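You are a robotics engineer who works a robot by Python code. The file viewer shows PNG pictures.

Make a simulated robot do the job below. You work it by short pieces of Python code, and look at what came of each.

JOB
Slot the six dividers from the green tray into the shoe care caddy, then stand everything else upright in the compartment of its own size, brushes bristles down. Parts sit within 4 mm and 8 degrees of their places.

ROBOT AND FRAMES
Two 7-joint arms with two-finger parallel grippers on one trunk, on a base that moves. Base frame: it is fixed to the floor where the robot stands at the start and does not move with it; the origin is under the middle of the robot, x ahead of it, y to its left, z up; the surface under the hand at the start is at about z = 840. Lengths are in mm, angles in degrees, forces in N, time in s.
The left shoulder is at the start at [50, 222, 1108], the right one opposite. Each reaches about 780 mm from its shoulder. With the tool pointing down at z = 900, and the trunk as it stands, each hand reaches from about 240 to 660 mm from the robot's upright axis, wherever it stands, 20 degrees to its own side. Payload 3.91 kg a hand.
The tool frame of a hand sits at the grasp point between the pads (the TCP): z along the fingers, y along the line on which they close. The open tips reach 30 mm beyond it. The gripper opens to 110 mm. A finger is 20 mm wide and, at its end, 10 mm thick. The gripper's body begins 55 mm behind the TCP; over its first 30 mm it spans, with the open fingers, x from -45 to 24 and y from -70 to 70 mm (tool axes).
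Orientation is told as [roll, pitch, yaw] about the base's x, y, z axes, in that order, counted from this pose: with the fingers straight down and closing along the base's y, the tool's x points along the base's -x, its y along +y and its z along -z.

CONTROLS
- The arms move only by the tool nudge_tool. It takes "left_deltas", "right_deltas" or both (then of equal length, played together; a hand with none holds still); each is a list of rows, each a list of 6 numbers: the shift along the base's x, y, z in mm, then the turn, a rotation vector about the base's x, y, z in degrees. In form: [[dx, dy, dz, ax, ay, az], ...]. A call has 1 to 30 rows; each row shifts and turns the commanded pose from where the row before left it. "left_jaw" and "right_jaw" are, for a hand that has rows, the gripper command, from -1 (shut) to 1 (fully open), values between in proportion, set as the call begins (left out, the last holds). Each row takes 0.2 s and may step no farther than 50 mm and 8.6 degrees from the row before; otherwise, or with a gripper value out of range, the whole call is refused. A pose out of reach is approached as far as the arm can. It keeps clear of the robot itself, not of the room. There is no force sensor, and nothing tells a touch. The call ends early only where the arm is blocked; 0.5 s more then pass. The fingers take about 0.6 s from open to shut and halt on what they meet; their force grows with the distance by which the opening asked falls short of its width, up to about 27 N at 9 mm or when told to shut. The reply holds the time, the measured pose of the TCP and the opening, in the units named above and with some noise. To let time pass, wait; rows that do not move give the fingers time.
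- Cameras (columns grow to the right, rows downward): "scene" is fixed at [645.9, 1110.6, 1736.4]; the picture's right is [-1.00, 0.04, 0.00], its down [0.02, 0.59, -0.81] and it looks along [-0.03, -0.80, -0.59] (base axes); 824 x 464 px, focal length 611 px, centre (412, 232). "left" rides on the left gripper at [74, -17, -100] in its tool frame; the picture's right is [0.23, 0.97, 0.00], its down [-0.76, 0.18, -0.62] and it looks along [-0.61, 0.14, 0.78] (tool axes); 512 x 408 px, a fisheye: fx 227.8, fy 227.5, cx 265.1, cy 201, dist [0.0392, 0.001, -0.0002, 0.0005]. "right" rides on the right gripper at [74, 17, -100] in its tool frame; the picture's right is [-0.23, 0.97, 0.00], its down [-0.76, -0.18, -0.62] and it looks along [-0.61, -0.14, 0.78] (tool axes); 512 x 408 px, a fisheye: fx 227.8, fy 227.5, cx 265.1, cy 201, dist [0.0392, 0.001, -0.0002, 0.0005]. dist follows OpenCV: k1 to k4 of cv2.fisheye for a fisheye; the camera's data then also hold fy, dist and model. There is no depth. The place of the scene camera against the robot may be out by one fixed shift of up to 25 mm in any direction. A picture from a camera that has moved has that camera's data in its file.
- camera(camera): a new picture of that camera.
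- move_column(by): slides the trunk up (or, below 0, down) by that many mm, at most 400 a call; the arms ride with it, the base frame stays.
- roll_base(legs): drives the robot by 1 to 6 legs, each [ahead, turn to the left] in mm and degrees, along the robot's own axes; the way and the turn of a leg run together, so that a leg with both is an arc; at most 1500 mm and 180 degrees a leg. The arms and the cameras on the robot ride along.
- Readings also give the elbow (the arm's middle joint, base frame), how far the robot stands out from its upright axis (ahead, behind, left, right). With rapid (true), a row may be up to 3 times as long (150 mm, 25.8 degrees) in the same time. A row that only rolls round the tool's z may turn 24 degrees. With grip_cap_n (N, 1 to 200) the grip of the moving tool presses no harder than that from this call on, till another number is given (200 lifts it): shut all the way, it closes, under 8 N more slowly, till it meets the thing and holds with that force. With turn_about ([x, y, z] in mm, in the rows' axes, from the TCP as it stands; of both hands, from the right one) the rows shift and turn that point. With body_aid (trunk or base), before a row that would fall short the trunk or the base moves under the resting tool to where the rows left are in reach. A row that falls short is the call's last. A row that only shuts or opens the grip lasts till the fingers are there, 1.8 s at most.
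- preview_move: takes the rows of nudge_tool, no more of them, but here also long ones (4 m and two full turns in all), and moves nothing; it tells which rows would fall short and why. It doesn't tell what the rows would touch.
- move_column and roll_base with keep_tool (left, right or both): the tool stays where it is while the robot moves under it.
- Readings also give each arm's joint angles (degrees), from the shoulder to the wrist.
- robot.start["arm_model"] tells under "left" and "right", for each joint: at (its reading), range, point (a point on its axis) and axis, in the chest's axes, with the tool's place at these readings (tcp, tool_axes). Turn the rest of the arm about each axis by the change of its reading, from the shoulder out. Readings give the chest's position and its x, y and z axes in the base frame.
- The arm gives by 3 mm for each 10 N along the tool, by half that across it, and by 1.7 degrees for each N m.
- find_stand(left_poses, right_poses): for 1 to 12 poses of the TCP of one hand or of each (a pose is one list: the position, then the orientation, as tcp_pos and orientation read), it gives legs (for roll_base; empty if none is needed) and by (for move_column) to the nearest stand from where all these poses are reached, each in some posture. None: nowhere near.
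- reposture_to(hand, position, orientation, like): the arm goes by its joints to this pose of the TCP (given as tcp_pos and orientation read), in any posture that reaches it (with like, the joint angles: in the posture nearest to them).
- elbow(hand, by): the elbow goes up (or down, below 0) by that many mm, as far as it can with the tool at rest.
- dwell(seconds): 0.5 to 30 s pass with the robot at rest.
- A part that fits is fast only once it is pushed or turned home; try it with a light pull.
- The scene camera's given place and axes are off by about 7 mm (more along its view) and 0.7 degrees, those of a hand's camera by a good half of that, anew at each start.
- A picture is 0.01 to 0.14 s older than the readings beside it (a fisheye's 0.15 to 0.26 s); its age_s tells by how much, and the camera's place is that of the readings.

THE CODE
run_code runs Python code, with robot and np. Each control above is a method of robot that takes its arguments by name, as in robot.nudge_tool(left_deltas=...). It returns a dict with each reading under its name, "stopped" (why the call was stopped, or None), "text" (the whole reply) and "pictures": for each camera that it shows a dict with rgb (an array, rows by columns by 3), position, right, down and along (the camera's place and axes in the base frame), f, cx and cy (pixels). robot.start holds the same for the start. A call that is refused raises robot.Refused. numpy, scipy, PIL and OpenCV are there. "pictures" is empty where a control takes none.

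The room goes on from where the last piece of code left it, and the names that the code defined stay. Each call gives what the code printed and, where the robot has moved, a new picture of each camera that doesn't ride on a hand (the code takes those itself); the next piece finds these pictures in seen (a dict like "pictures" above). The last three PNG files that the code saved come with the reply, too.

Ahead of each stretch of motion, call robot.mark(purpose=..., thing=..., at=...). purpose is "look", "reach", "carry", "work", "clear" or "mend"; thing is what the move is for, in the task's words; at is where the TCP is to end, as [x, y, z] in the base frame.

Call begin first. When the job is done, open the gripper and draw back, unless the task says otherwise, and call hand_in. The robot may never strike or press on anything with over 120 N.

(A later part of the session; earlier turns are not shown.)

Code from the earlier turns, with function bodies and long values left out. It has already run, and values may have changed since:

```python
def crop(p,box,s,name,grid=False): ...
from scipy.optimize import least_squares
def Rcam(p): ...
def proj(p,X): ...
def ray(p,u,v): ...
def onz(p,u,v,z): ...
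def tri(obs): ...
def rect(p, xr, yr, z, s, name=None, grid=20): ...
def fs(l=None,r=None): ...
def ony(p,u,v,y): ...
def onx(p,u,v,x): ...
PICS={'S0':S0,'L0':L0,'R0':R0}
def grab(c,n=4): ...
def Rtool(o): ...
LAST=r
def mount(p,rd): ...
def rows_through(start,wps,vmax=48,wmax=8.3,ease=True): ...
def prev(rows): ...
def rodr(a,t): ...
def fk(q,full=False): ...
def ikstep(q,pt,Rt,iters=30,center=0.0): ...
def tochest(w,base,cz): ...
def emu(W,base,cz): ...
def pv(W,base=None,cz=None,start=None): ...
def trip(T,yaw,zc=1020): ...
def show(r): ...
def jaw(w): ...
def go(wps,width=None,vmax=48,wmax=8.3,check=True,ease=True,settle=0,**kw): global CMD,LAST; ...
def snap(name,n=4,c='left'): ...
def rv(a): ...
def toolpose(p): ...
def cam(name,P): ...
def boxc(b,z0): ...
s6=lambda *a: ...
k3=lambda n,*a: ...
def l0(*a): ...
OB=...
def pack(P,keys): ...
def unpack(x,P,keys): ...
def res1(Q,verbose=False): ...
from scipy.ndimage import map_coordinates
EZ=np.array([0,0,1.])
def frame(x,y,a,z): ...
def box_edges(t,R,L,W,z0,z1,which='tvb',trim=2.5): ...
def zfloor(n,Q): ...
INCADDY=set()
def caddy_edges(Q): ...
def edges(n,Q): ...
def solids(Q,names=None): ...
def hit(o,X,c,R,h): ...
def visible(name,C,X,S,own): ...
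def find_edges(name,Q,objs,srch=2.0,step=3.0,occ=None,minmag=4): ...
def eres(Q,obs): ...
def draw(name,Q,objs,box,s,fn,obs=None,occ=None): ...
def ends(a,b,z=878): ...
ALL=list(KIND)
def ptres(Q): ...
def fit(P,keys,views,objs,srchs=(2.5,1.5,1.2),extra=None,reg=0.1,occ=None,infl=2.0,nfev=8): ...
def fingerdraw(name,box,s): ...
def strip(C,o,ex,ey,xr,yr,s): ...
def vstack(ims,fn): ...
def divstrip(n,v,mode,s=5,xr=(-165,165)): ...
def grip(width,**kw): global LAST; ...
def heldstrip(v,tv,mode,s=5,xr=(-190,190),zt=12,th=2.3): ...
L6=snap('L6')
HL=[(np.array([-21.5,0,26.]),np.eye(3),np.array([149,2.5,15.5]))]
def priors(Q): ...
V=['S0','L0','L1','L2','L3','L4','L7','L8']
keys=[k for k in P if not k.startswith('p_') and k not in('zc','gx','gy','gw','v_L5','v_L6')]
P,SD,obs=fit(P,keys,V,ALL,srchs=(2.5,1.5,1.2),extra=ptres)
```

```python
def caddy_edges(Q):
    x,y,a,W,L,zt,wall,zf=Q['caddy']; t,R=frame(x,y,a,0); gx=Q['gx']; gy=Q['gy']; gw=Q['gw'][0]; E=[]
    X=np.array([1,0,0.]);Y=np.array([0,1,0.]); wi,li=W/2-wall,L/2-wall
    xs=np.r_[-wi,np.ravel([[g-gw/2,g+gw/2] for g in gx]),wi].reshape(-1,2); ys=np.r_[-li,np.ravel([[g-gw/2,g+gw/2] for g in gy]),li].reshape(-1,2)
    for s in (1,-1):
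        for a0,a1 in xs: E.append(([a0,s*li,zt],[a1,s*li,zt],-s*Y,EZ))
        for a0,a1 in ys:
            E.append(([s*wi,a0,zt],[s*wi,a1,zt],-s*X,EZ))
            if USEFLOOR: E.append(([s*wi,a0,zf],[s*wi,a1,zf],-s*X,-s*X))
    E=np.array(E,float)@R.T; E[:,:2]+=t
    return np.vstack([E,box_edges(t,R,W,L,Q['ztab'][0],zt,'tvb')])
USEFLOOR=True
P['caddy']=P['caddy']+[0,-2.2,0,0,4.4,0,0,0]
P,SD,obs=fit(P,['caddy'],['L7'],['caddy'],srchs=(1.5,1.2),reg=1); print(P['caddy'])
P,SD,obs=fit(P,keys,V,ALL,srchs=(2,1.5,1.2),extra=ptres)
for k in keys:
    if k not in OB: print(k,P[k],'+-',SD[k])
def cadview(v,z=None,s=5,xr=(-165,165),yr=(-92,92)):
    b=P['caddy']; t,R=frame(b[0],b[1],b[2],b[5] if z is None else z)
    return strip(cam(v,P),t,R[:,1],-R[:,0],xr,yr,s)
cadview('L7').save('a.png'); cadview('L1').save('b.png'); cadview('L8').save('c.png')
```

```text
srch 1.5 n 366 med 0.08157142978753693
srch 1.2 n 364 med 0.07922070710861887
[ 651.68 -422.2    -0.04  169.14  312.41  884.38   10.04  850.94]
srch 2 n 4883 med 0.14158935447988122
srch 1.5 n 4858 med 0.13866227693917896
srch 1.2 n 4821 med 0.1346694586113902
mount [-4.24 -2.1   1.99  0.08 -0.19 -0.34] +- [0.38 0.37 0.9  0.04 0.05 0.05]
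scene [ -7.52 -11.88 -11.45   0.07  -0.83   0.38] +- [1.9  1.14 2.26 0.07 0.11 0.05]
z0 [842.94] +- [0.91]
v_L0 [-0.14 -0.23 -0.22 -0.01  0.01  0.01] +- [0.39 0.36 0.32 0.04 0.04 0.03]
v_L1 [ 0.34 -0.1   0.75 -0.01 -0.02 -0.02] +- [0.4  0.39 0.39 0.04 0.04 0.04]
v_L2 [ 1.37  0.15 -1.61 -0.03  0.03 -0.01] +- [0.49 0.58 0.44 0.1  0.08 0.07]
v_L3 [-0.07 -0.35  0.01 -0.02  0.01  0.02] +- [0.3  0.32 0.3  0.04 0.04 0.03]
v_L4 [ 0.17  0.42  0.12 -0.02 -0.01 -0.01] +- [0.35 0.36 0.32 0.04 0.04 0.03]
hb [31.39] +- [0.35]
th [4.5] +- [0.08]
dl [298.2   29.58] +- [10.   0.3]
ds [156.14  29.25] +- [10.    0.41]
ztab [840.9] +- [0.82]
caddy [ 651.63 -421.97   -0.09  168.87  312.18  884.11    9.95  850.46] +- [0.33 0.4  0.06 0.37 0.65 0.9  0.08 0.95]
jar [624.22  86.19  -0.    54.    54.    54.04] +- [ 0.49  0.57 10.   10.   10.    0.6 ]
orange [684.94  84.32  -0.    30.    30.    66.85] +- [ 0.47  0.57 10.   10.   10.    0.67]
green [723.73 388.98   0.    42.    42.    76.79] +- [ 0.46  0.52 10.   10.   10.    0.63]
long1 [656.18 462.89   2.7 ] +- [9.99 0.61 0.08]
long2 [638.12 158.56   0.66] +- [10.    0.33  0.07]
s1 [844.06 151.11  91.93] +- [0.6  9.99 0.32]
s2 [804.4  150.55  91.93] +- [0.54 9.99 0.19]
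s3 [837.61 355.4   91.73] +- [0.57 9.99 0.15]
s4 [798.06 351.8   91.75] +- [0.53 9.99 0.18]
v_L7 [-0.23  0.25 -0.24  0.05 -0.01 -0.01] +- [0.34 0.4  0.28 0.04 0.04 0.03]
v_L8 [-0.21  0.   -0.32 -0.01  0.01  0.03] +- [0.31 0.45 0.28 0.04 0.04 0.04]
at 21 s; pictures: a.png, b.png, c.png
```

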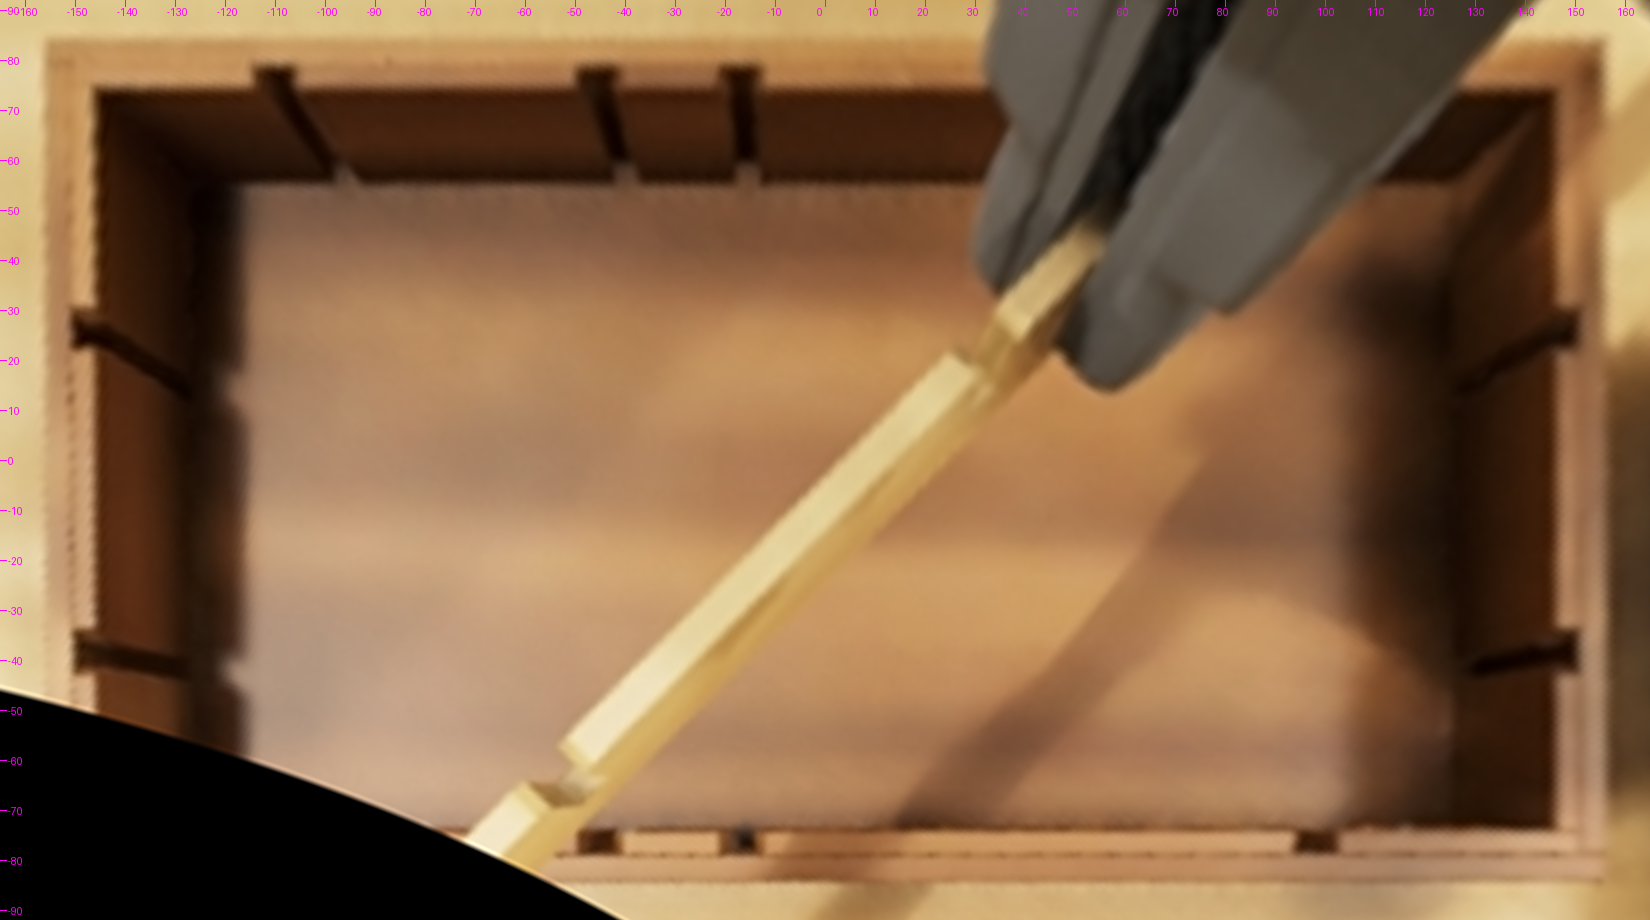

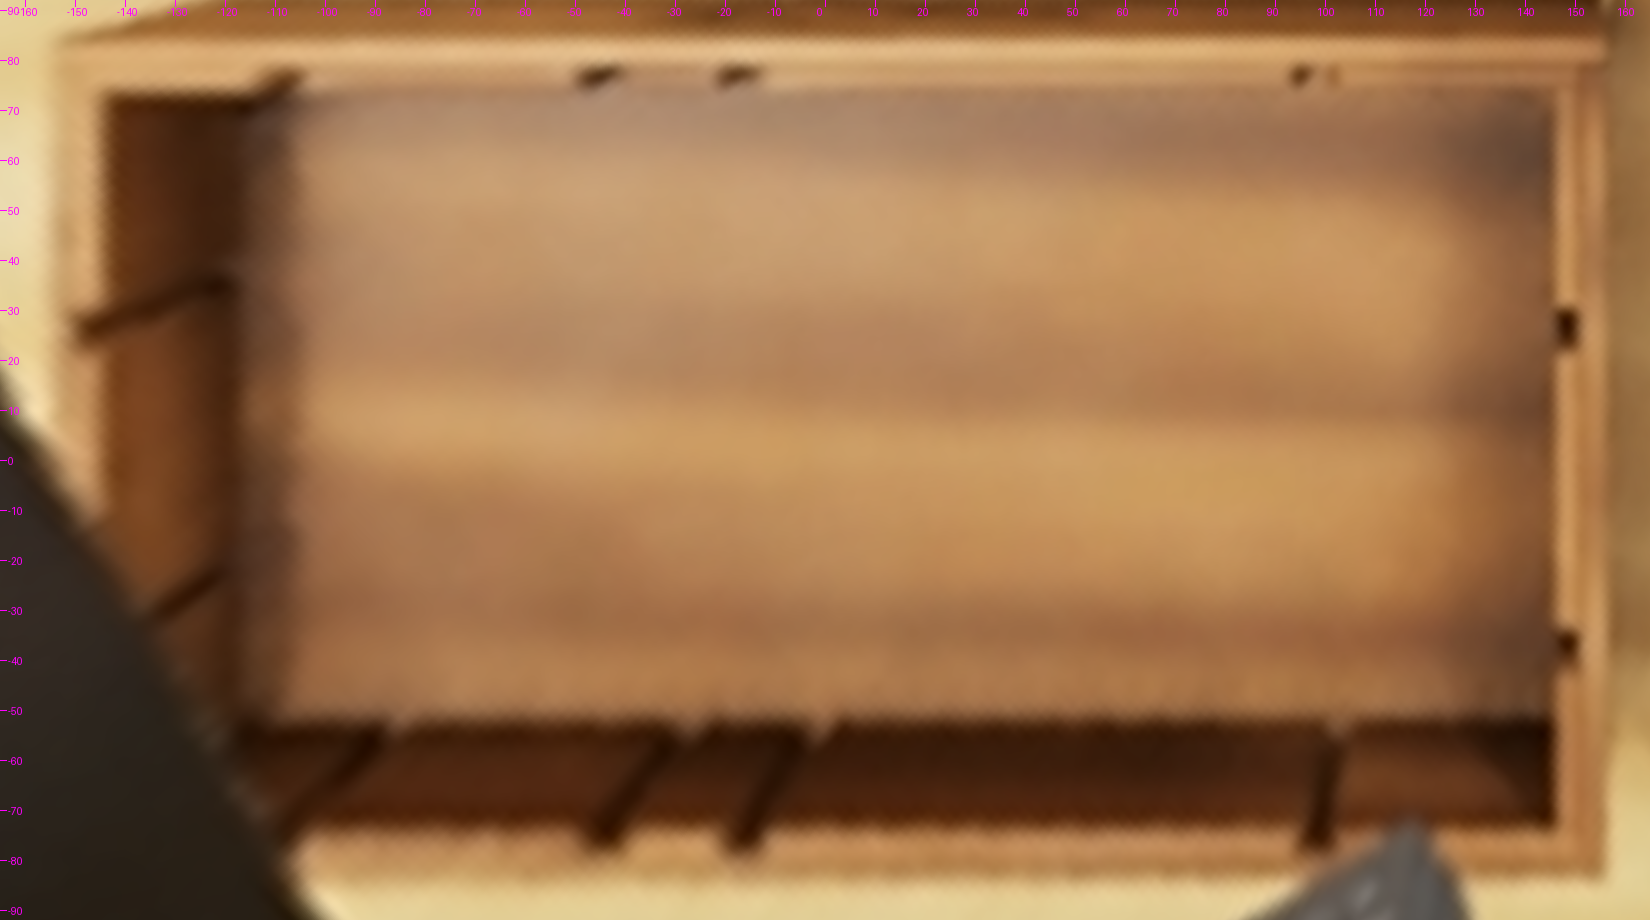

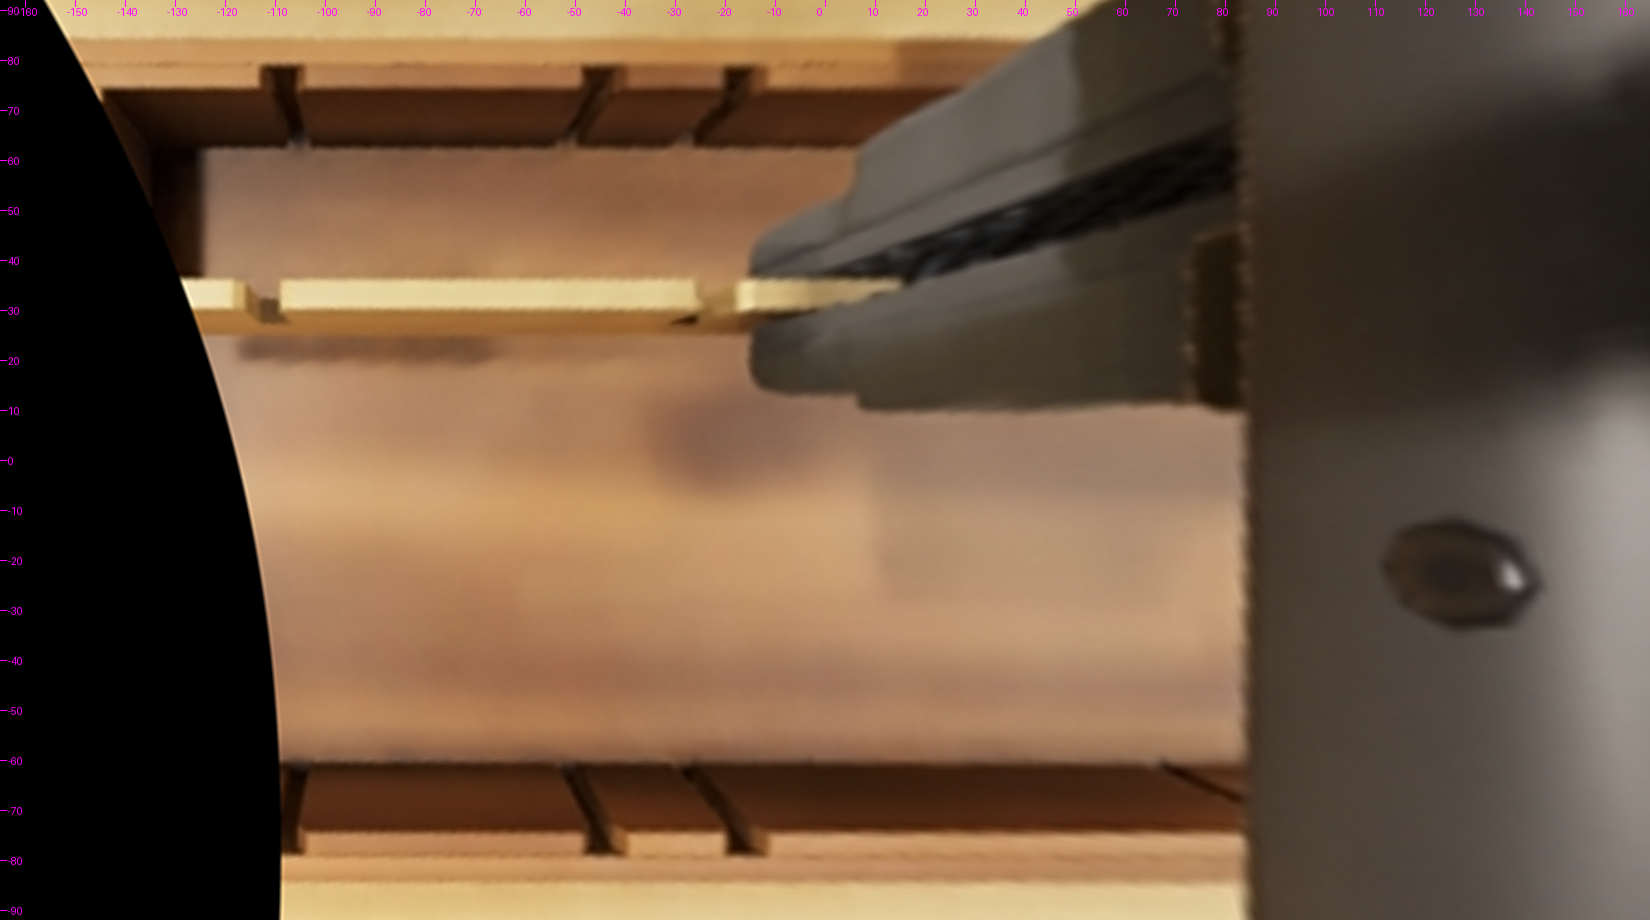

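```python
P['gx'][:]=[-26.5,38]; P['gy'][:]=[-109.8,-45.2,-16.8,98.2]; P['gw'][:]=9.5
def sample(C,X):
    uv=proj(C,X); return np.stack([map_coordinates(C['rgb'][...,c].astype(np.float32),[uv[...,1],uv[...,0]],order=3) for c in range(3)],-1)
def prof_edges(C,o,ex,ey,xr,yr,step=.1,nmax=6,sig=0.4):
    # gradient peaks along ex, averaged over ey
    from scipy.ndimage import gaussian_filter1d
    xs=np.arange(xr[0],xr[1],step); ys=np.linspace(yr[0],yr[1],9)
    v=sample(C,o+xs[:,None,None]*ex+ys[None,:,None]*ey).mean(1)
    d=gaussian_filter1d(v,sig/step,axis=0,order=1)/step; g=np.linalg.norm(d,axis=1)
    i=[k for k in range(1,len(g)-1) if g[k]>=g[k-1] and g[k]>g[k+1]]; i=sorted(sorted(i,key=lambda k:-g[k])[:nmax])
    return [(round(float(xs[k]),2),int(g[k]*np.sign(d[k].sum()))) for k in i]
def cadframe(Q=None):
    b=(Q or P)['caddy']; return frame(b[0],b[1],b[2],b[5])
def grooves(v):
    t,R=cadframe(); C=cam(v,P)
    for s in (1,-1):
        for g in P['gy']:
            X=t+R@[s*77,g,0]
            if visible(v,C,X[None],[],'x')[0]: print(v,'side',s,g,prof_edges(C,t+R[:,0]*s*77,R[:,1],R[:,0],(g-7,g+7),(-1,1),nmax=3))
        for g in P['gx']:
            X=t+R@[g,s*148.5,0]
            if visible(v,C,X[None],[],'x')[0]: print(v,'end',s,g,prof_edges(C,t+R[:,1]*s*148.5,R[:,0],R[:,1],(g-7,g+7),(-1,1),nmax=3))
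grooves('L7'); grooves('L8')
C=cam('L8',P); tt,Rt=C['tool']; t,R=cadframe(); print('tool in caddy',R.T@(tt-t),np.degrees(np.arctan2(*(R.T@Rt[:,0])[[1,0]])),R.T@Rt[:,2]*57.3)
for zt in (10,11.5,13):
    o=tt+Rt[:,2]*zt
    print(zt,prof_edges(C,o,Rt[:,0],Rt[:,1],(15,32),(0,1.5),nmax=3),prof_edges(C,o,Rt[:,0],Rt[:,1],(80,95),(1,2.2),nmax=3))
    for x in (35,55,78): print('   lat',x,prof_edges(C,o+Rt[:,0]*x,Rt[:,1],Rt[:,0],(-7,6),(-4,4),nmax=3))
C=cam('S8',P)
for y in (-140,-100,-60,60,100,140): print(y,prof_edges(C,t+R[:,1]*y+[0,0,934-t[2]],R[:,0],R[:,1],(-36,-14),(-8,8),nmax=2,sig=.8))
vstack([heldstrip('S6','L6','side',4.2),heldstrip('L8','L8','top',12,(-10,110),zt=11.5)],'a.png')
```

```text
L7 side 1 -45.2 [(-49.7, -93), (-47.2, -25), (-40.6, 84)]
L7 side 1 -16.8 [(-21.3, -84), (-14.0, 67), (-12.2, 59)]
L7 side 1 98.2 [(93.7, -88), (99.7, 7), (102.6, 67)]
L7 end 1 -26.5 [(-30.6, -49), (-26.8, -9), (-22.2, 52)]
L7 end 1 38.0 [(33.6, -79), (42.6, 65)]
L7 side -1 -109.8 [(-114.5, -76), (-106.1, 67)]
L7 side -1 -45.2 [(-50.0, -68), (-45.8, -4), (-41.2, 43)]
L7 side -1 -16.8 [(-21.5, -48), (-17.2, 2), (-12.6, 54)]
L7 end -1 -26.5 [(-30.7, -80), (-27.9, -33), (-22.4, 100)]
L7 end -1 38.0 [(33.6, -102), (36.3, -23), (42.9, 91)]
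L8 side 1 -45.2 [(-48.2, -86), (-42.8, 56), (-39.4, 61)]
L8 side 1 -16.8 [(-19.8, -110), (-14.7, 40), (-11.2, 61)]
L8 side -1 -109.8 [(-113.2, -115), (-105.7, 70), (-104.0, 68)]
L8 side -1 -45.2 [(-48.6, -93), (-42.5, 30), (-39.6, 36)]
L8 side -1 -16.8 [(-20.3, -68), (-14.8, 34), (-11.5, 46)]
tool in caddy [-24.38 -18.8   60.79] -89.99809967276728 [  0.1    0.21 -57.3 ]
10 [(19.5, 35), (21.8, -83), (27.5, 72)] [(83.9, -69), (89.0, 41), (90.4, 61)]
   lat 35 [(-5.4, -27), (-1.9, 115), (2.1, -77)]
   lat 55 [(-5.5, 13), (-1.9, 121), (2.1, -82)]
   lat 78 [(-5.5, 24), (-1.8, 132), (2.1, -93)]
11.5 [(18.8, 33), (21.2, -86), (26.9, 72)] [(84.1, -81), (89.2, 58), (90.7, 62)]
   lat 35 [(-5.2, -26), (-1.7, 115), (2.4, -76)]
   lat 55 [(-5.3, 14), (-1.6, 120), (2.4, -82)]
   lat 78 [(-5.3, 24), (-1.6, 132), (2.4, -93)]
13 [(18.1, 33), (20.5, -89), (26.3, 70)] [(84.3, -86), (89.4, 72), (91.0, 61)]
   lat 35 [(-5.1, -25), (-1.4, 115), (2.7, -75)]
   lat 55 [(-5.2, 14), (-1.4, 119), (2.7, -81)]
   lat 78 [(-5.1, 23), (-1.4, 131), (2.7, -92)]
-140 [(-22.5, 0), (-18.9, 0)]
-100 [(-27.5, 64), (-22.8, -57)]
-60 [(-26.9, 61), (-22.7, -65)]
60 [(-26.8, 26), (-22.9, -17)]
100 [(-26.6, 15), (-22.8, -19)]
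140 [(-26.3, 11), (-22.2, -25)]
at 21 s; pictures: a.png
```

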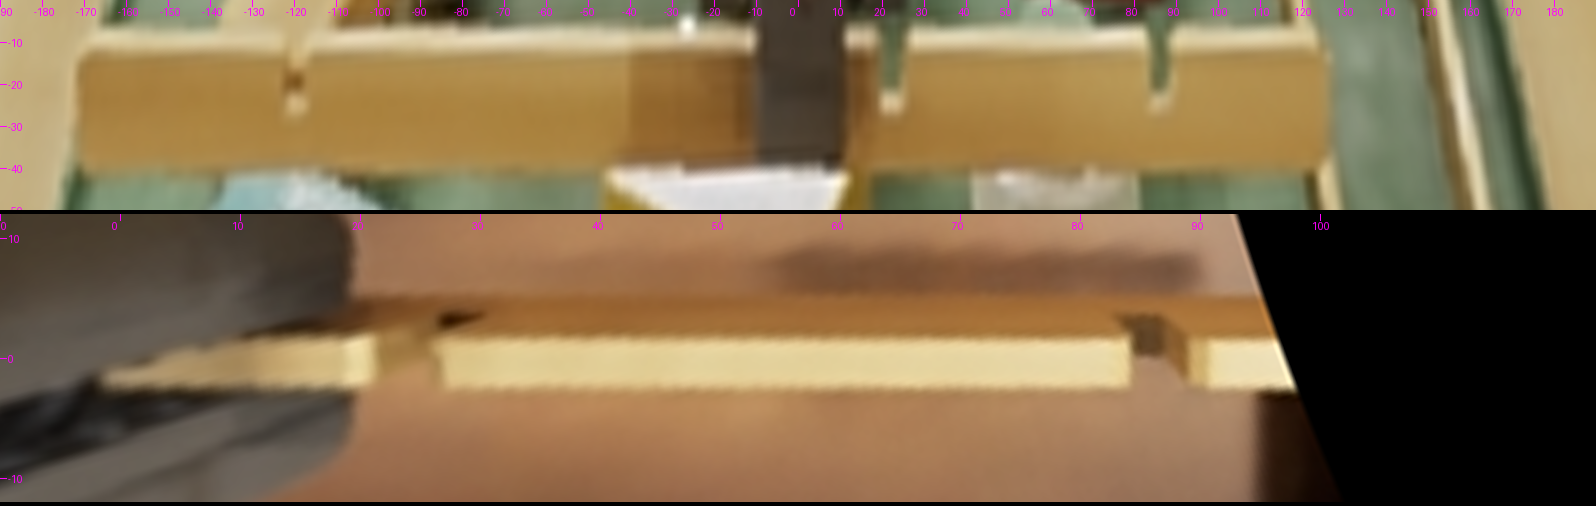

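```python
def locate(v,objs=('caddy',),occ=None,srchs=(2.5,1.5)):
    # fit this view's tool pose against the known caddy
    global P
    P['v_'+v]=np.zeros(6); k='v_'+v
    for sr in srchs:
        obs=find_edges(v,P,list(objs),sr,occ=occ)
        def f(x):
            Q=dict(P); Q[k]=x; e=eres(Q,obs); e=np.sign(e)*np.sqrt(np.log1p(e**2))
            return np.r_[e/2,x/[1.2,1.2,1.2,.1,.1,.1]]
        s=least_squares(f,P[k]); P[k]=s.x
    e=eres(P,obs); sd=np.sqrt(np.diag(np.linalg.inv(s.jac.T@s.jac)))
    tt,Rt=cam(v,P)['tool']; t,R=cadframe(); loc=R.T@(tt-t)
    print(v,'n',len(e),'med %.2f'%(np.median(np.abs(e))*.45),'dv',P[k],'sd',sd[:3],'| tool in caddy',loc[:2],'z %.1f'%tt[2],'yaw %.2f'%np.degrees(np.arctan2(*(-R.T@Rt[:,0])[[1,0]])),'tilt',(R.T@Rt[:,2])[:2]*57.3)
    return loc
go([[625,-444,931,90]],vmax=10,settle=1)
L9=snap('L9'); L9['held']=HL; locate('L9'); grooves('L9')
C=cam('L9',P); tt,Rt=C['tool']; o=tt+Rt[:,2]*12.7
print(prof_edges(C,o,Rt[:,0],Rt[:,1],(80,95),(1,2.2),nmax=3),prof_edges(C,o+Rt[:,0]*55,Rt[:,1],Rt[:,0],(-7,6),(-4,4),nmax=3))
S9=snap('S9',c='scene'); crop(S9,(345,95,445,205),8,'a.png')
```

```text
3 rows; cmd [ 625. -444.  931.   90.]
t 21.4 tcp [624.8, -444.1, 930.3] ori [-0.1, -0.1, 90.1] w 3.3 q [86.1, 23.5, -74.9, 40.9, -102.8, 96.3, -14.2] elb [535.2, -170.7, 1095.3] cz 1109.3 stop None
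L9 n 240 med 0.29 dv [-1.47 -0.    0.35  0.05 -0.01 -0.06] sd [0.19 1.2  0.22] | tool in caddy [-27.61 -21.79] z 930.8 yaw 90.04 tilt [0.08 0.14]
L9 side 1 -45.2 [(-45.7, 1), (-40.8, -2), (-39.1, 2)]
L9 side 1 -16.8 [(-19.8, -3), (-16.3, 2), (-14.7, 2)]
L9 side -1 -109.8 [(-113.8, -126), (-106.5, 69), (-104.9, 56)]
L9 side -1 -45.2 [(-51.1, -84), (-45.6, 38), (-42.5, 28)]
L9 side -1 -16.8 [(-23.1, -62), (-18.3, 38), (-15.2, 29)]
[(84.3, -81), (89.4, 65), (91.0, 57)] [(-5.2, 36), (-1.4, 116), (2.7, -89)]
at 21 s; pictures: scene, a.png
```

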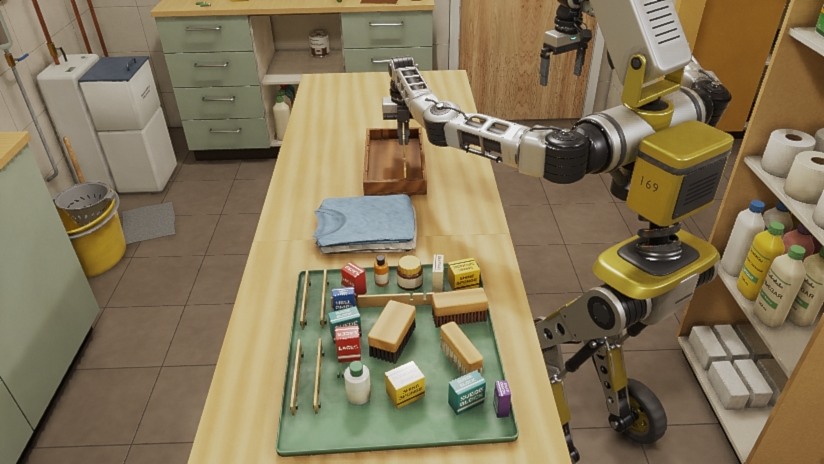

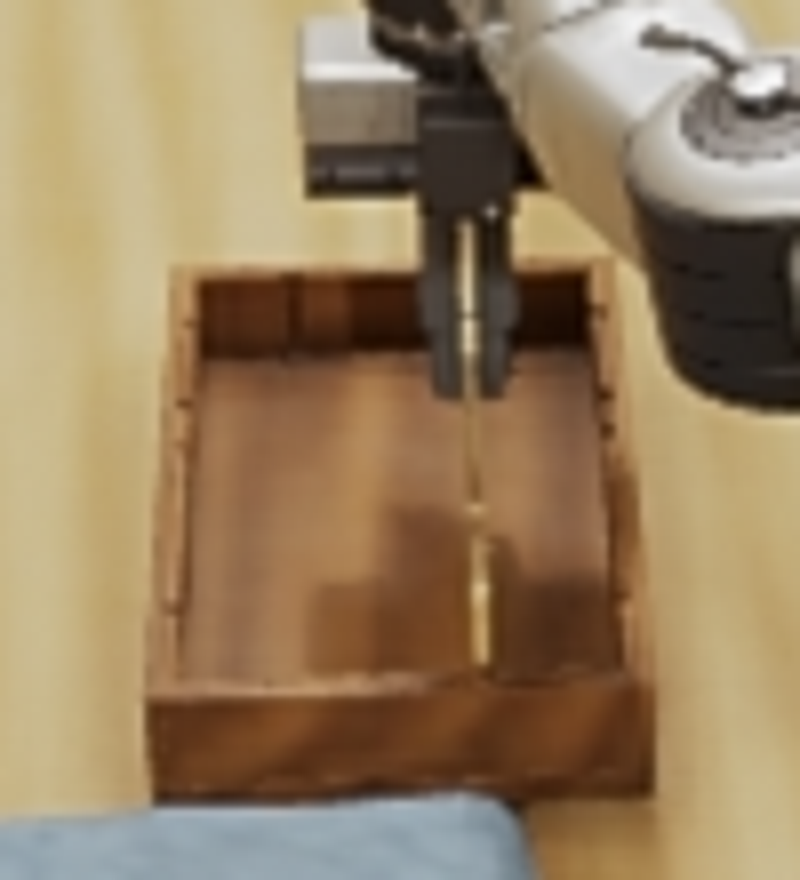

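```python
def wait(s=0.5):
    global LAST
    LAST=robot.dwell(seconds=s); show(LAST); return LAST
wait()
L9=snap('L9'); L9['held']=HL; locate('L9'); grooves('L9')
draw('L9',P,['caddy'],(100,0,512,260),3.5,'a.png');
```

```text
t 21.9 tcp [624.8, -444.2, 930.8] ori [-0.1, 0.0, 90.0] w 3.3 q [86.2, 23.5, -74.8, 40.9, -102.8, 96.3, -14.2] elb [536.5, -175.1, 1093.9] cz 1109.3 stop None
L9 n 300 med 0.10 dv [-0.33 -0.   -0.48  0.02  0.01  0.01] sd [0.17 1.2  0.13] | tool in caddy [-26.57 -21.77] z 931.0 yaw 90.09 tilt [0.14 0.08]
L9 side 1 -45.2 [(-48.5, -86), (-43.3, 47), (-40.1, 70)]
L9 side 1 -16.8 [(-20.6, -118), (-15.4, 41), (-12.1, 59)]
L9 side -1 -109.8 [(-113.9, -122), (-106.5, 73), (-104.8, 59)]
L9 side -1 -45.2 [(-49.4, -88), (-43.5, 35), (-40.3, 34)]
L9 side -1 -16.8 [(-21.1, -62), (-15.5, 39), (-12.2, 30)]
at 22 s; pictures: scene, a.png
```

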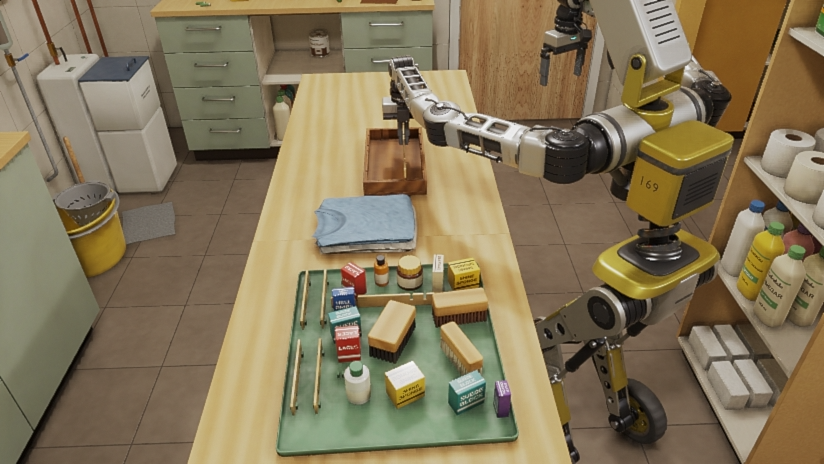

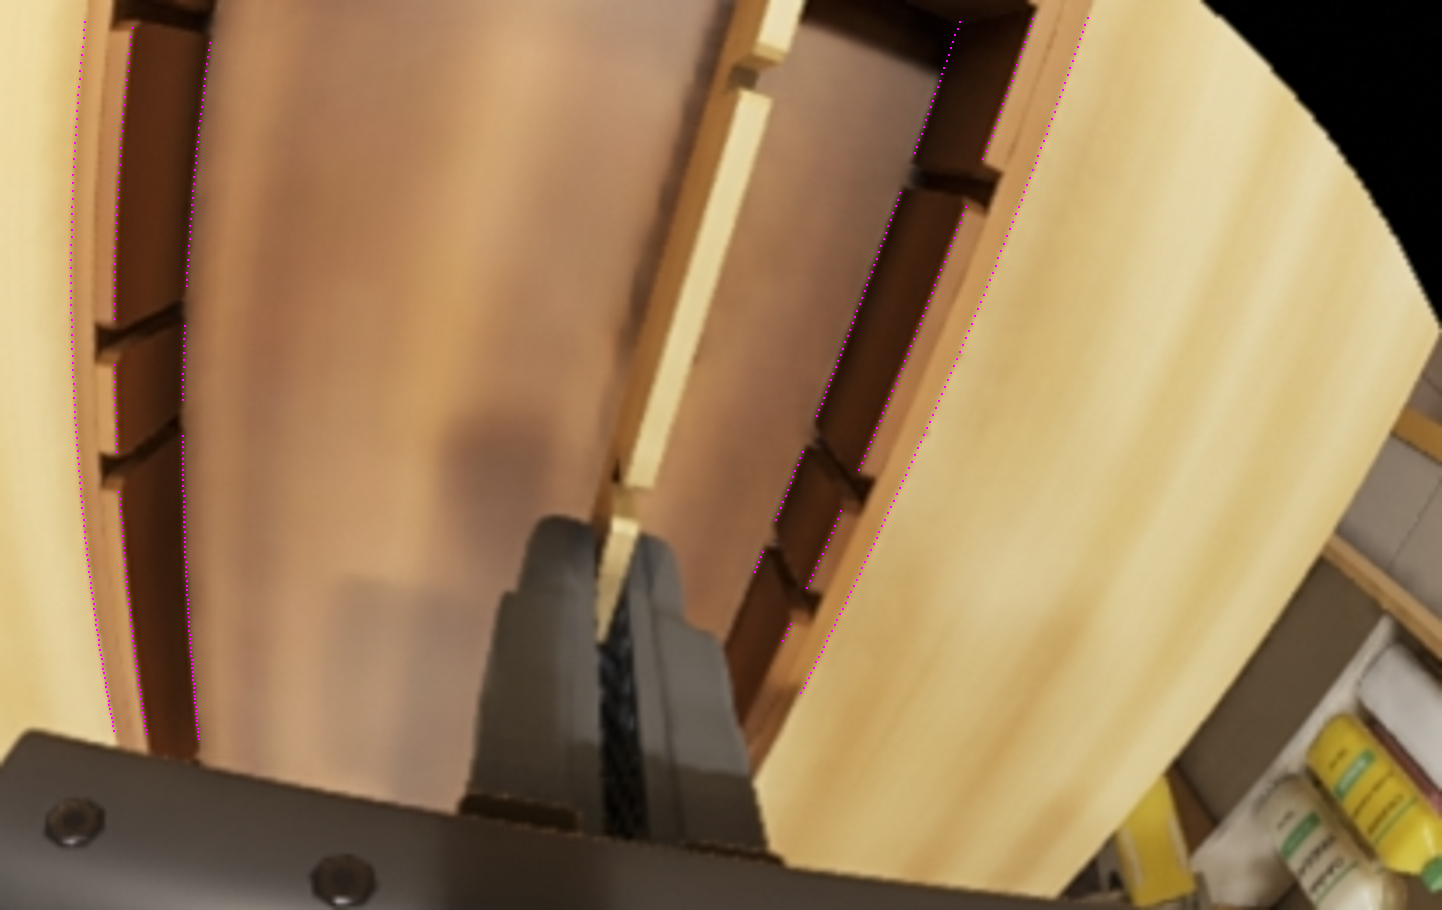

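```python
robot.mark(purpose='work',thing='long divider',at=[625.4,-444.6,891.5])
go([[625.4,-444.6,927,90],[625.4,-444.6,908,90]],vmax=6,settle=3)
L10=snap('L10'); L10['held']=HL; locate('L10'); grooves('L10')
C=cam('L10',P); tt,Rt=C['tool']; o=tt+Rt[:,2]*12.7
print(prof_edges(C,o,Rt[:,0],Rt[:,1],(80,95),(1,2.2),nmax=3),prof_edges(C,o+Rt[:,0]*55,Rt[:,1],Rt[:,0],(-7,6),(-4,4),nmax=3))
S10=snap('S10',c='scene'); draw('S10',P,['caddy'],(345,95,445,205),8,'a.png');
```

```text
8 rows; cmd [ 625.4 -444.6  908.    90. ]
t 23.6 tcp [624.7, -444.8, 907.2] ori [-0.1, -0.1, 90.0] w 3.3 q [84.0, 23.2, -75.3, 40.3, -103.2, 93.8, -14.5] elb [536.7, -172.3, 1083.4] cz 1109.3 stop None
L10 n 303 med 0.11 dv [ 0.22 -0.   -0.33 -0.01 -0.   -0.01] sd [0.14 1.2  0.11] | tool in caddy [-26.27 -22.73] z 907.5 yaw 90.09 tilt [0.09 0.13]
L10 side 1 -45.2 [(-48.9, -109), (-43.0, 50), (-40.0, 68)]
L10 side 1 -16.8 [(-20.7, -145), (-15.4, 43), (-11.8, 65)]
L10 side -1 -109.8 [(-113.9, -137), (-106.4, 80), (-104.8, 67)]
L10 side -1 -45.2 [(-49.3, -102), (-43.3, 39), (-40.2, 32)]
L10 side -1 -16.8 [(-20.8, -83), (-15.7, 46), (-10.5, -7)]
[(84.3, -100), (89.4, 72), (91.0, 65)] [(-6.3, -20), (-1.3, 146), (2.9, -122)]
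at 24 s; pictures: scene, a.png
```

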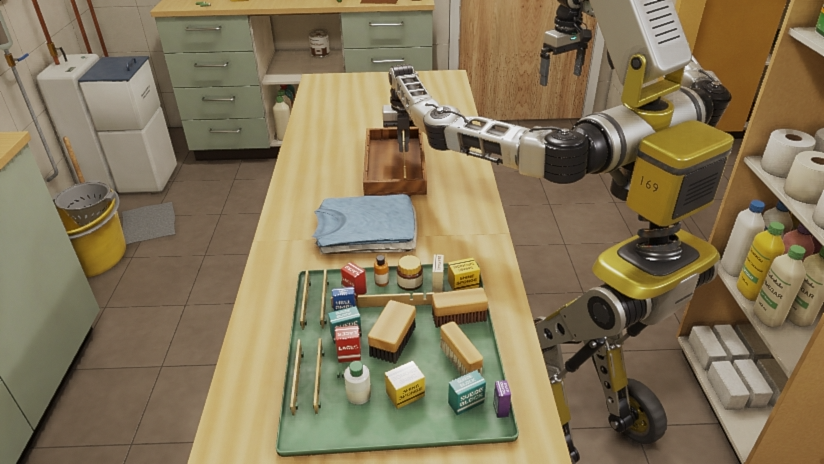

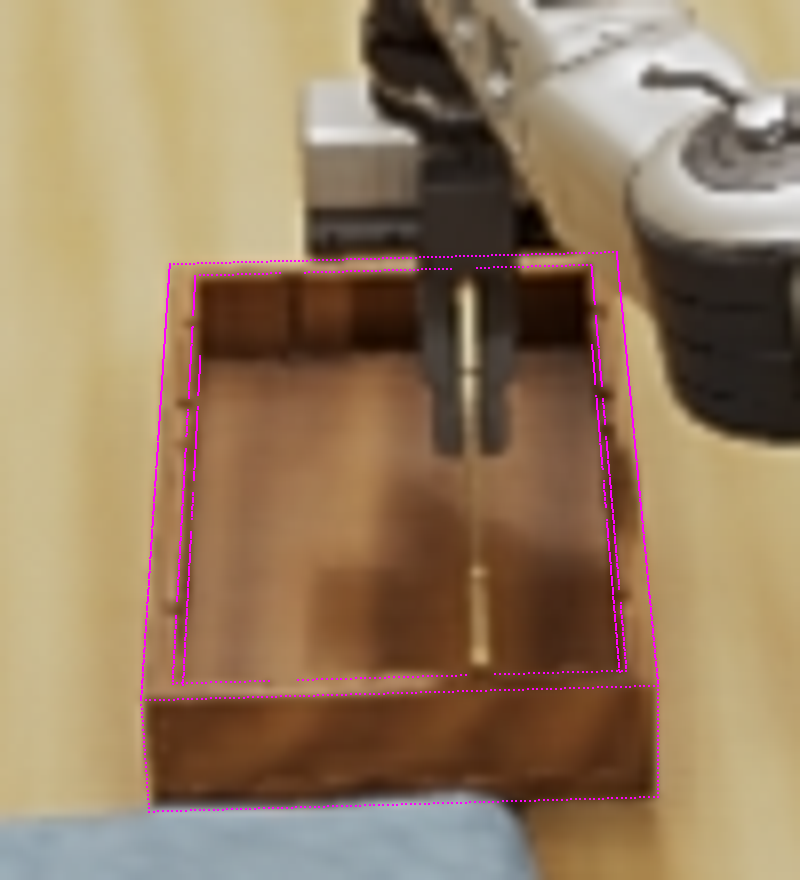

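```python
def inhand(v,xn=(80,95),xl=55,zt=12.7):
    C=cam(v,P); tt,Rt=C['tool']; o=tt+Rt[:,2]*zt
    print(' inhand',prof_edges(C,o,Rt[:,0],Rt[:,1],xn,(1,2.2),nmax=3),prof_edges(C,o+Rt[:,0]*xl,Rt[:,1],Rt[:,0],(-7,6),(-4,4),nmax=3))
go([[625.7,-444.6,888,90]],vmax=6,settle=3)
L11=snap('L11'); L11['held']=HL; locate('L11'); inhand('L11'); inhand('L11',(15,32),35); inhand('L10',(15,32),35)
crop(L11,(0,0,512,300),3,'a.png',20)
```

```text
8 rows; cmd [ 625.7 -444.6  888.    90. ]
t 25.3 tcp [625.6, -445.3, 892.9] ori [-0.1, -0.2, 90.0] w 3.3 q [82.7, 22.5, -75.6, 38.9, -103.4, 92.2, -15.3] elb [529.3, -172.8, 1080.3] cz 1109.0 stop None
L11 n 305 med 0.12 dv [-0.03 -0.   -0.69  0.03  0.    0.02] sd [0.13 1.2  0.1 ] | tool in caddy [-26.15 -22.22] z 892.5 yaw 90.05 tilt [0.1  0.24]
 inhand [(84.3, -107), (89.3, 94), (91.0, 66)] [(-5.1, -54), (-1.5, 172), (2.7, -141)]
 inhand [(18.0, 60), (20.4, -101), (25.6, 98)] [(-5.2, -34), (-1.5, 167), (2.7, -145)]
 inhand [(17.9, 55), (20.2, -90), (26.0, 73)] [(-6.3, -15), (-1.4, 142), (2.8, -131)]
at 25 s; pictures: scene, a.png
```

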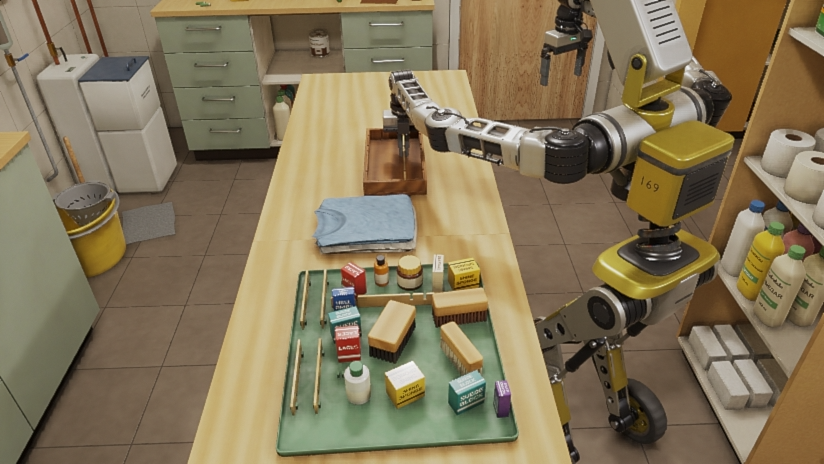

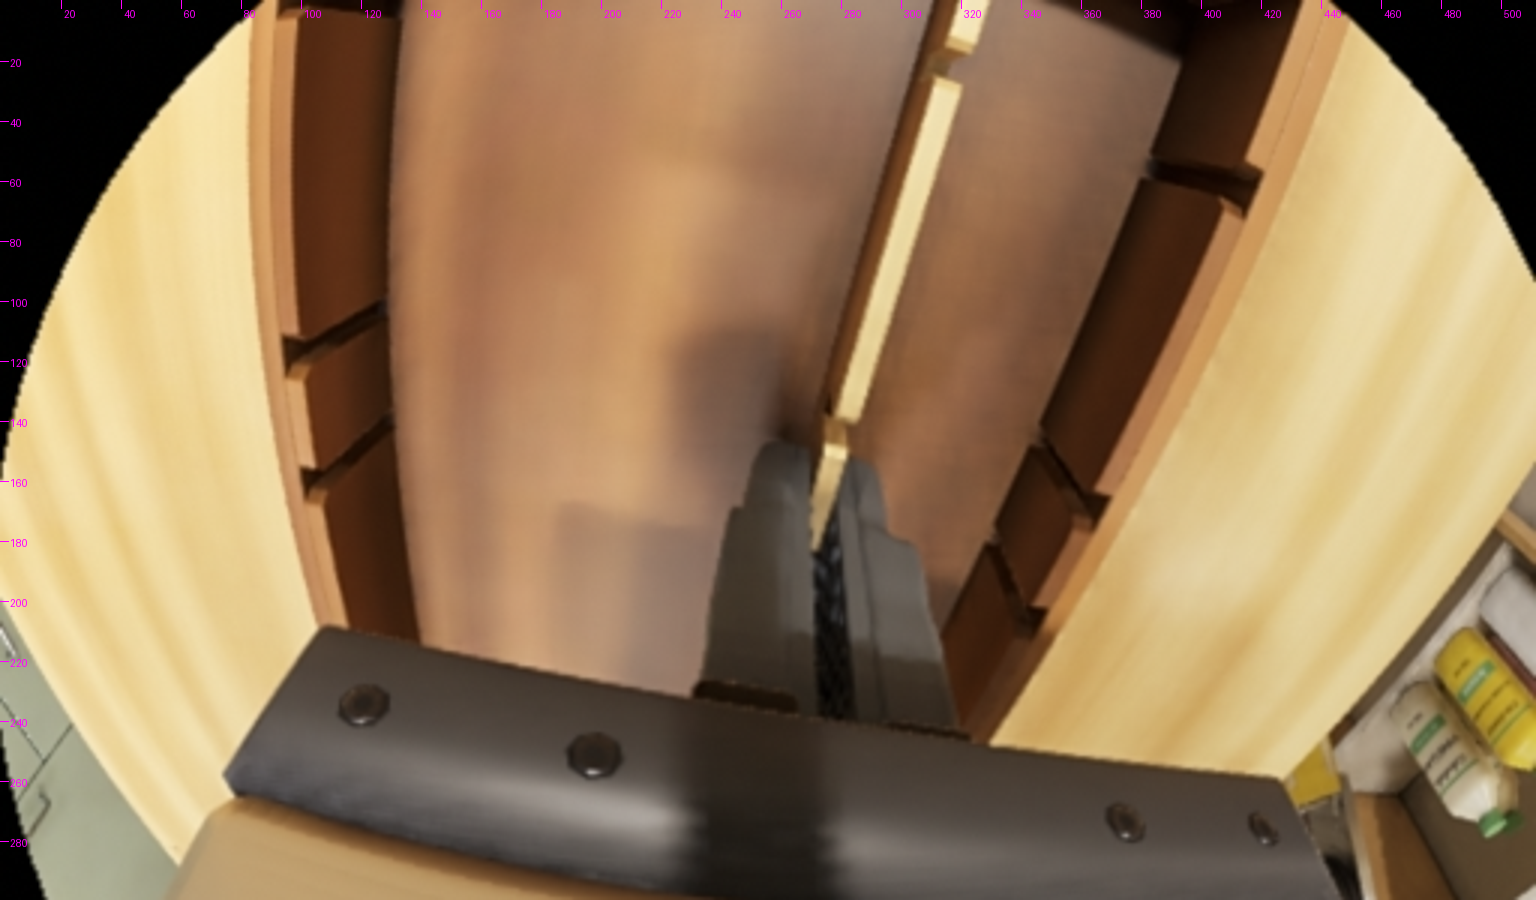

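```python
go([[625.7,-444.6,895.5,90]],vmax=4,settle=3)
L12=snap('L12'); L12['held']=HL; locate('L12'); inhand('L12')
```

```text
5 rows; cmd [ 625.7 -444.6  895.5   90. ]
t 26.4 tcp [626.7, -445.0, 896.4] ori [0.1, 0.1, 90.0] w 3.3 q [82.9, 23.3, -75.4, 40.1, -103.2, 92.4, -14.8] elb [534.0, -173.2, 1080.8] cz 1108.1 stop None
L12 n 307 med 0.12 dv [ 0.68 -0.01 -0.51 -0.    0.   -0.02] sd [0.13 1.2  0.1 ] | tool in caddy [-25.01 -22.76] z 895.8 yaw 90.06 tilt [ 0.  -0.1]
 inhand [(84.3, -108), (89.3, 93), (91.0, 67)] [(-5.2, -44), (-1.4, 169), (2.7, -141)]
at 26 s; pictures: scene
```

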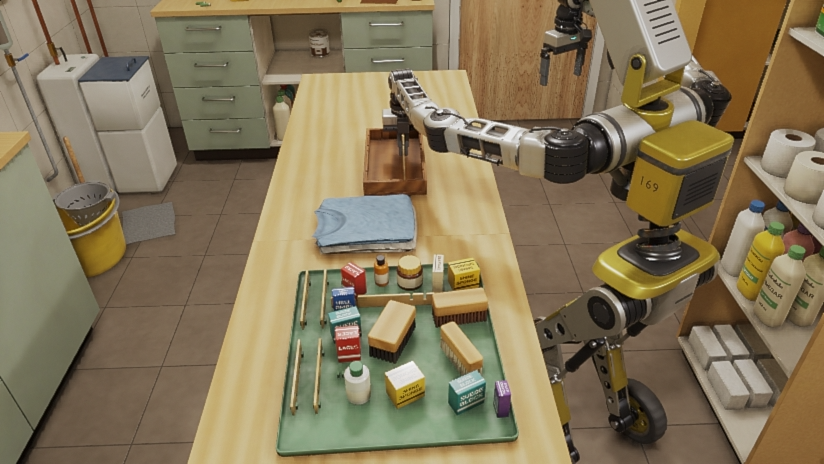

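```python
go([[625.5,-444.6,883.5,90]],vmax=5,settle=3)
L13=snap('L13'); L13['held']=HL; locate('L13'); inhand('L13'); inhand('L13',(15,32),35)
go([[625.3,-444.6,894.5,90]],vmax=6,settle=3)
L14=snap('L14'); L14['held']=HL; locate('L14'); inhand('L14'); inhand('L14',(15,32),35)
```

```text
7 rows; cmd [ 625.5 -444.6  883.5   90. ]
t 27.9 tcp [626.6, -446.0, 893.0] ori [-0.3, 0.1, 90.0] w 3.3 q [82.5, 22.9, -75.6, 39.5, -103.5, 91.8, -15.0] elb [532.2, -174.7, 1074.1] cz 1108.4 stop None
L13 n 306 med 0.12 dv [-0.95 -0.   -0.36 -0.    0.01 -0.02] sd [0.13 1.2  0.1 ] | tool in caddy [-25.59 -23.25] z 892.5 yaw 90.07 tilt [ 0.34 -0.13]
 inhand [(84.3, -103), (89.3, 89), (90.9, 63)] [(-5.2, -47), (-1.5, 162), (2.7, -135)]
 inhand [(18.1, 56), (20.6, -100), (26.1, 96)] [(-5.2, -30), (-1.5, 158), (2.7, -141)]
5 rows; cmd [ 625.3 -444.6  894.5   90. ]
t 29.0 tcp [627.0, -445.4, 894.4] ori [0.1, 0.1, 90.1] w 3.3 q [82.7, 23.2, -75.5, 40.0, -103.2, 92.2, -14.8] elb [531.6, -171.3, 1077.6] cz 1109.5 stop None
L14 n 305 med 0.10 dv [-0.33 -0.   -1.07 -0.01  0.02 -0.05] sd [0.13 1.2  0.1 ] | tool in caddy [-25.47 -23.48] z 893.6 yaw 90.07 tilt [ 0.01 -0.07]
 inhand [(84.3, -104), (89.3, 94), (90.9, 62)] [(-5.2, -45), (-1.5, 163), (2.7, -136)]
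 inhand [(18.1, 47), (20.5, -99), (26.1, 101)] [(-5.2, -28), (-1.5, 160), (2.7, -140)]
at 29 s; pictures: scene
```

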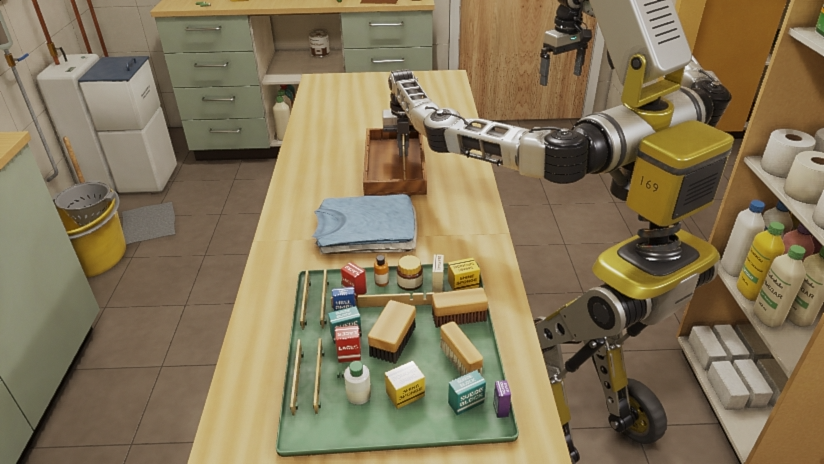

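```python
def caddy_edges(Q):
    x,y,a,W,L,zt,wall,zf=Q['caddy']; t,R=frame(x,y,a,0); gx=Q['gx']; gy=Q['gy']; gw=Q['gw'][0]; E=[]
    X=np.array([1,0,0.]);Y=np.array([0,1,0.]); wi,li=W/2-wall,L/2-wall
    xs=np.r_[-wi,np.ravel([[g-gw/2,g+gw/2] for g in gx]),wi].reshape(-1,2); ys=np.r_[-li,np.ravel([[g-gw/2,g+gw/2] for g in gy]),li].reshape(-1,2)
    for s in (1,-1):
        for a0,a1 in xs: E.append(([a0,s*li,zt],[a1,s*li,zt],-s*Y,EZ))
        for a0,a1 in ys:
            E.append(([s*wi,a0,zt],[s*wi,a1,zt],-s*X,EZ))
            if USEFLOOR: E.append(([s*wi,a0,zf],[s*wi,a1,zf],-s*X,-s*X))
        for k in (1,-1):
            for g in gy: E.append(([s*(wi-1),g+k*gw/2,zt],[s*(wi+5.7),g+k*gw/2,zt],EZ,EZ))
            for g in gx: E.append(([g+k*gw/2,s*(li-1),zt],[g+k*gw/2,s*(li+5.7),zt],EZ,EZ))
    E=np.array(E,float)@R.T; E[:,:2]+=t
    return np.vstack([E,box_edges(t,R,W,L,Q['ztab'][0],zt,'tvb')])
P['gw'][:]=8.9; P['th'][:]=4.1; P['zc'][:]=850.1; P['dl'][:]=[298.5,29.8]; P['ds'][1]=29.8
locate('L14'); locate('L9')
robot.mark(purpose='work',thing='long divider',at=[625.3,-444.3,891.5])
go([[625.0,-444.0,891,90]],vmax=5)
robot.mark(purpose='clear',thing='long divider',at=[625,-444,950])
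grip(18)
go([[625,-444,925,90]],vmax=35,ease=False)
robot.mark(purpose='reach',thing='second long divider',at=[673,159,885])
go([[630,-420,975,85],[690,-200,1005,50],[700,50,1000,15],[673,159,950,0.8]],settle=3)
L15=snap('L15'); S15=snap('S15',c='scene')
INCADDY.add('long1'); t,R=cadframe(); P['long1']=np.array([*(t+R@[-26.5,0,0])[:2],P['caddy'][2]-90])
TRAY=[n for n in ALL if n not in INCADDY and n!='caddy']
locate('L15',TRAY)
draw('L15',P,ALL,(60,0,500,260),3.5,'a.png'); draw('S15',P,['caddy','long1'],(345,115,445,205),8,'b.png');
```

```text
L14 n 323 med 0.11 dv [-0.32  0.17 -1.06 -0.01  0.02 -0.06] sd [0.13 0.19 0.1 ] | tool in caddy [-25.46 -23.31] z 893.6 yaw 90.06 tilt [ 0.   -0.07]
L9 n 316 med 0.11 dv [-0.32 -0.42 -0.47  0.02  0.02  0.01] sd [0.16 0.28 0.12] | tool in caddy [-26.56 -22.19] z 931.0 yaw 90.09 tilt [0.14 0.08]
1 rows; cmd [ 625. -444.  891.   90.]
t 29.4 tcp [626.6, -445.3, 893.4] ori [0.0, 0.1, 90.1] w 3.3 q [82.6, 23.2, -75.5, 39.9, -103.2, 92.0, -14.9] elb [532.4, -168.6, 1075.7] cz 1109.6 stop None
t 30.0 tcp [625.9, -445.1, 891.4] ori [0.0, 0.1, 90.1] w 18.4 q [82.4, 23.2, -75.6, 40.1, -103.3, 91.8, -14.8] elb [533.8, -173.4, 1076.8] cz 1109.5 stop None
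1 rows; cmd [ 625. -444.  925.   90.]
t 30.7 tcp [627.1, -446.4, 925.0] ori [0.0, 0.1, 90.1] w 18.4 q [85.7, 23.1, -75.2, 40.0, -102.7, 95.2, -14.6] elb [535.7, -174.0, 1093.4] cz 1109.5 stop None
18 rows; cmd [673.  159.  950.    0.8]
t 34.4 tcp [673.7, 158.1, 951.4] ori [-0.3, 0.1, 0.8] w 18.4 q [86.1, 130.9, -82.9, 103.2, -86.4, 93.5, -147.2] elb [420.9, 295.5, 1126.1] cz 1109.8 stop None
L15 n 575 med 0.19 dv [ 1.17  0.55 -0.11  0.03  0.05 -0.05] sd [0.15 0.1  0.22] | tool in caddy [ 22.14 580.54] z 951.6 yaw 0.89 tilt [-0.14 -0.26]
at 34 s; pictures: scene, a.png, b.png
```

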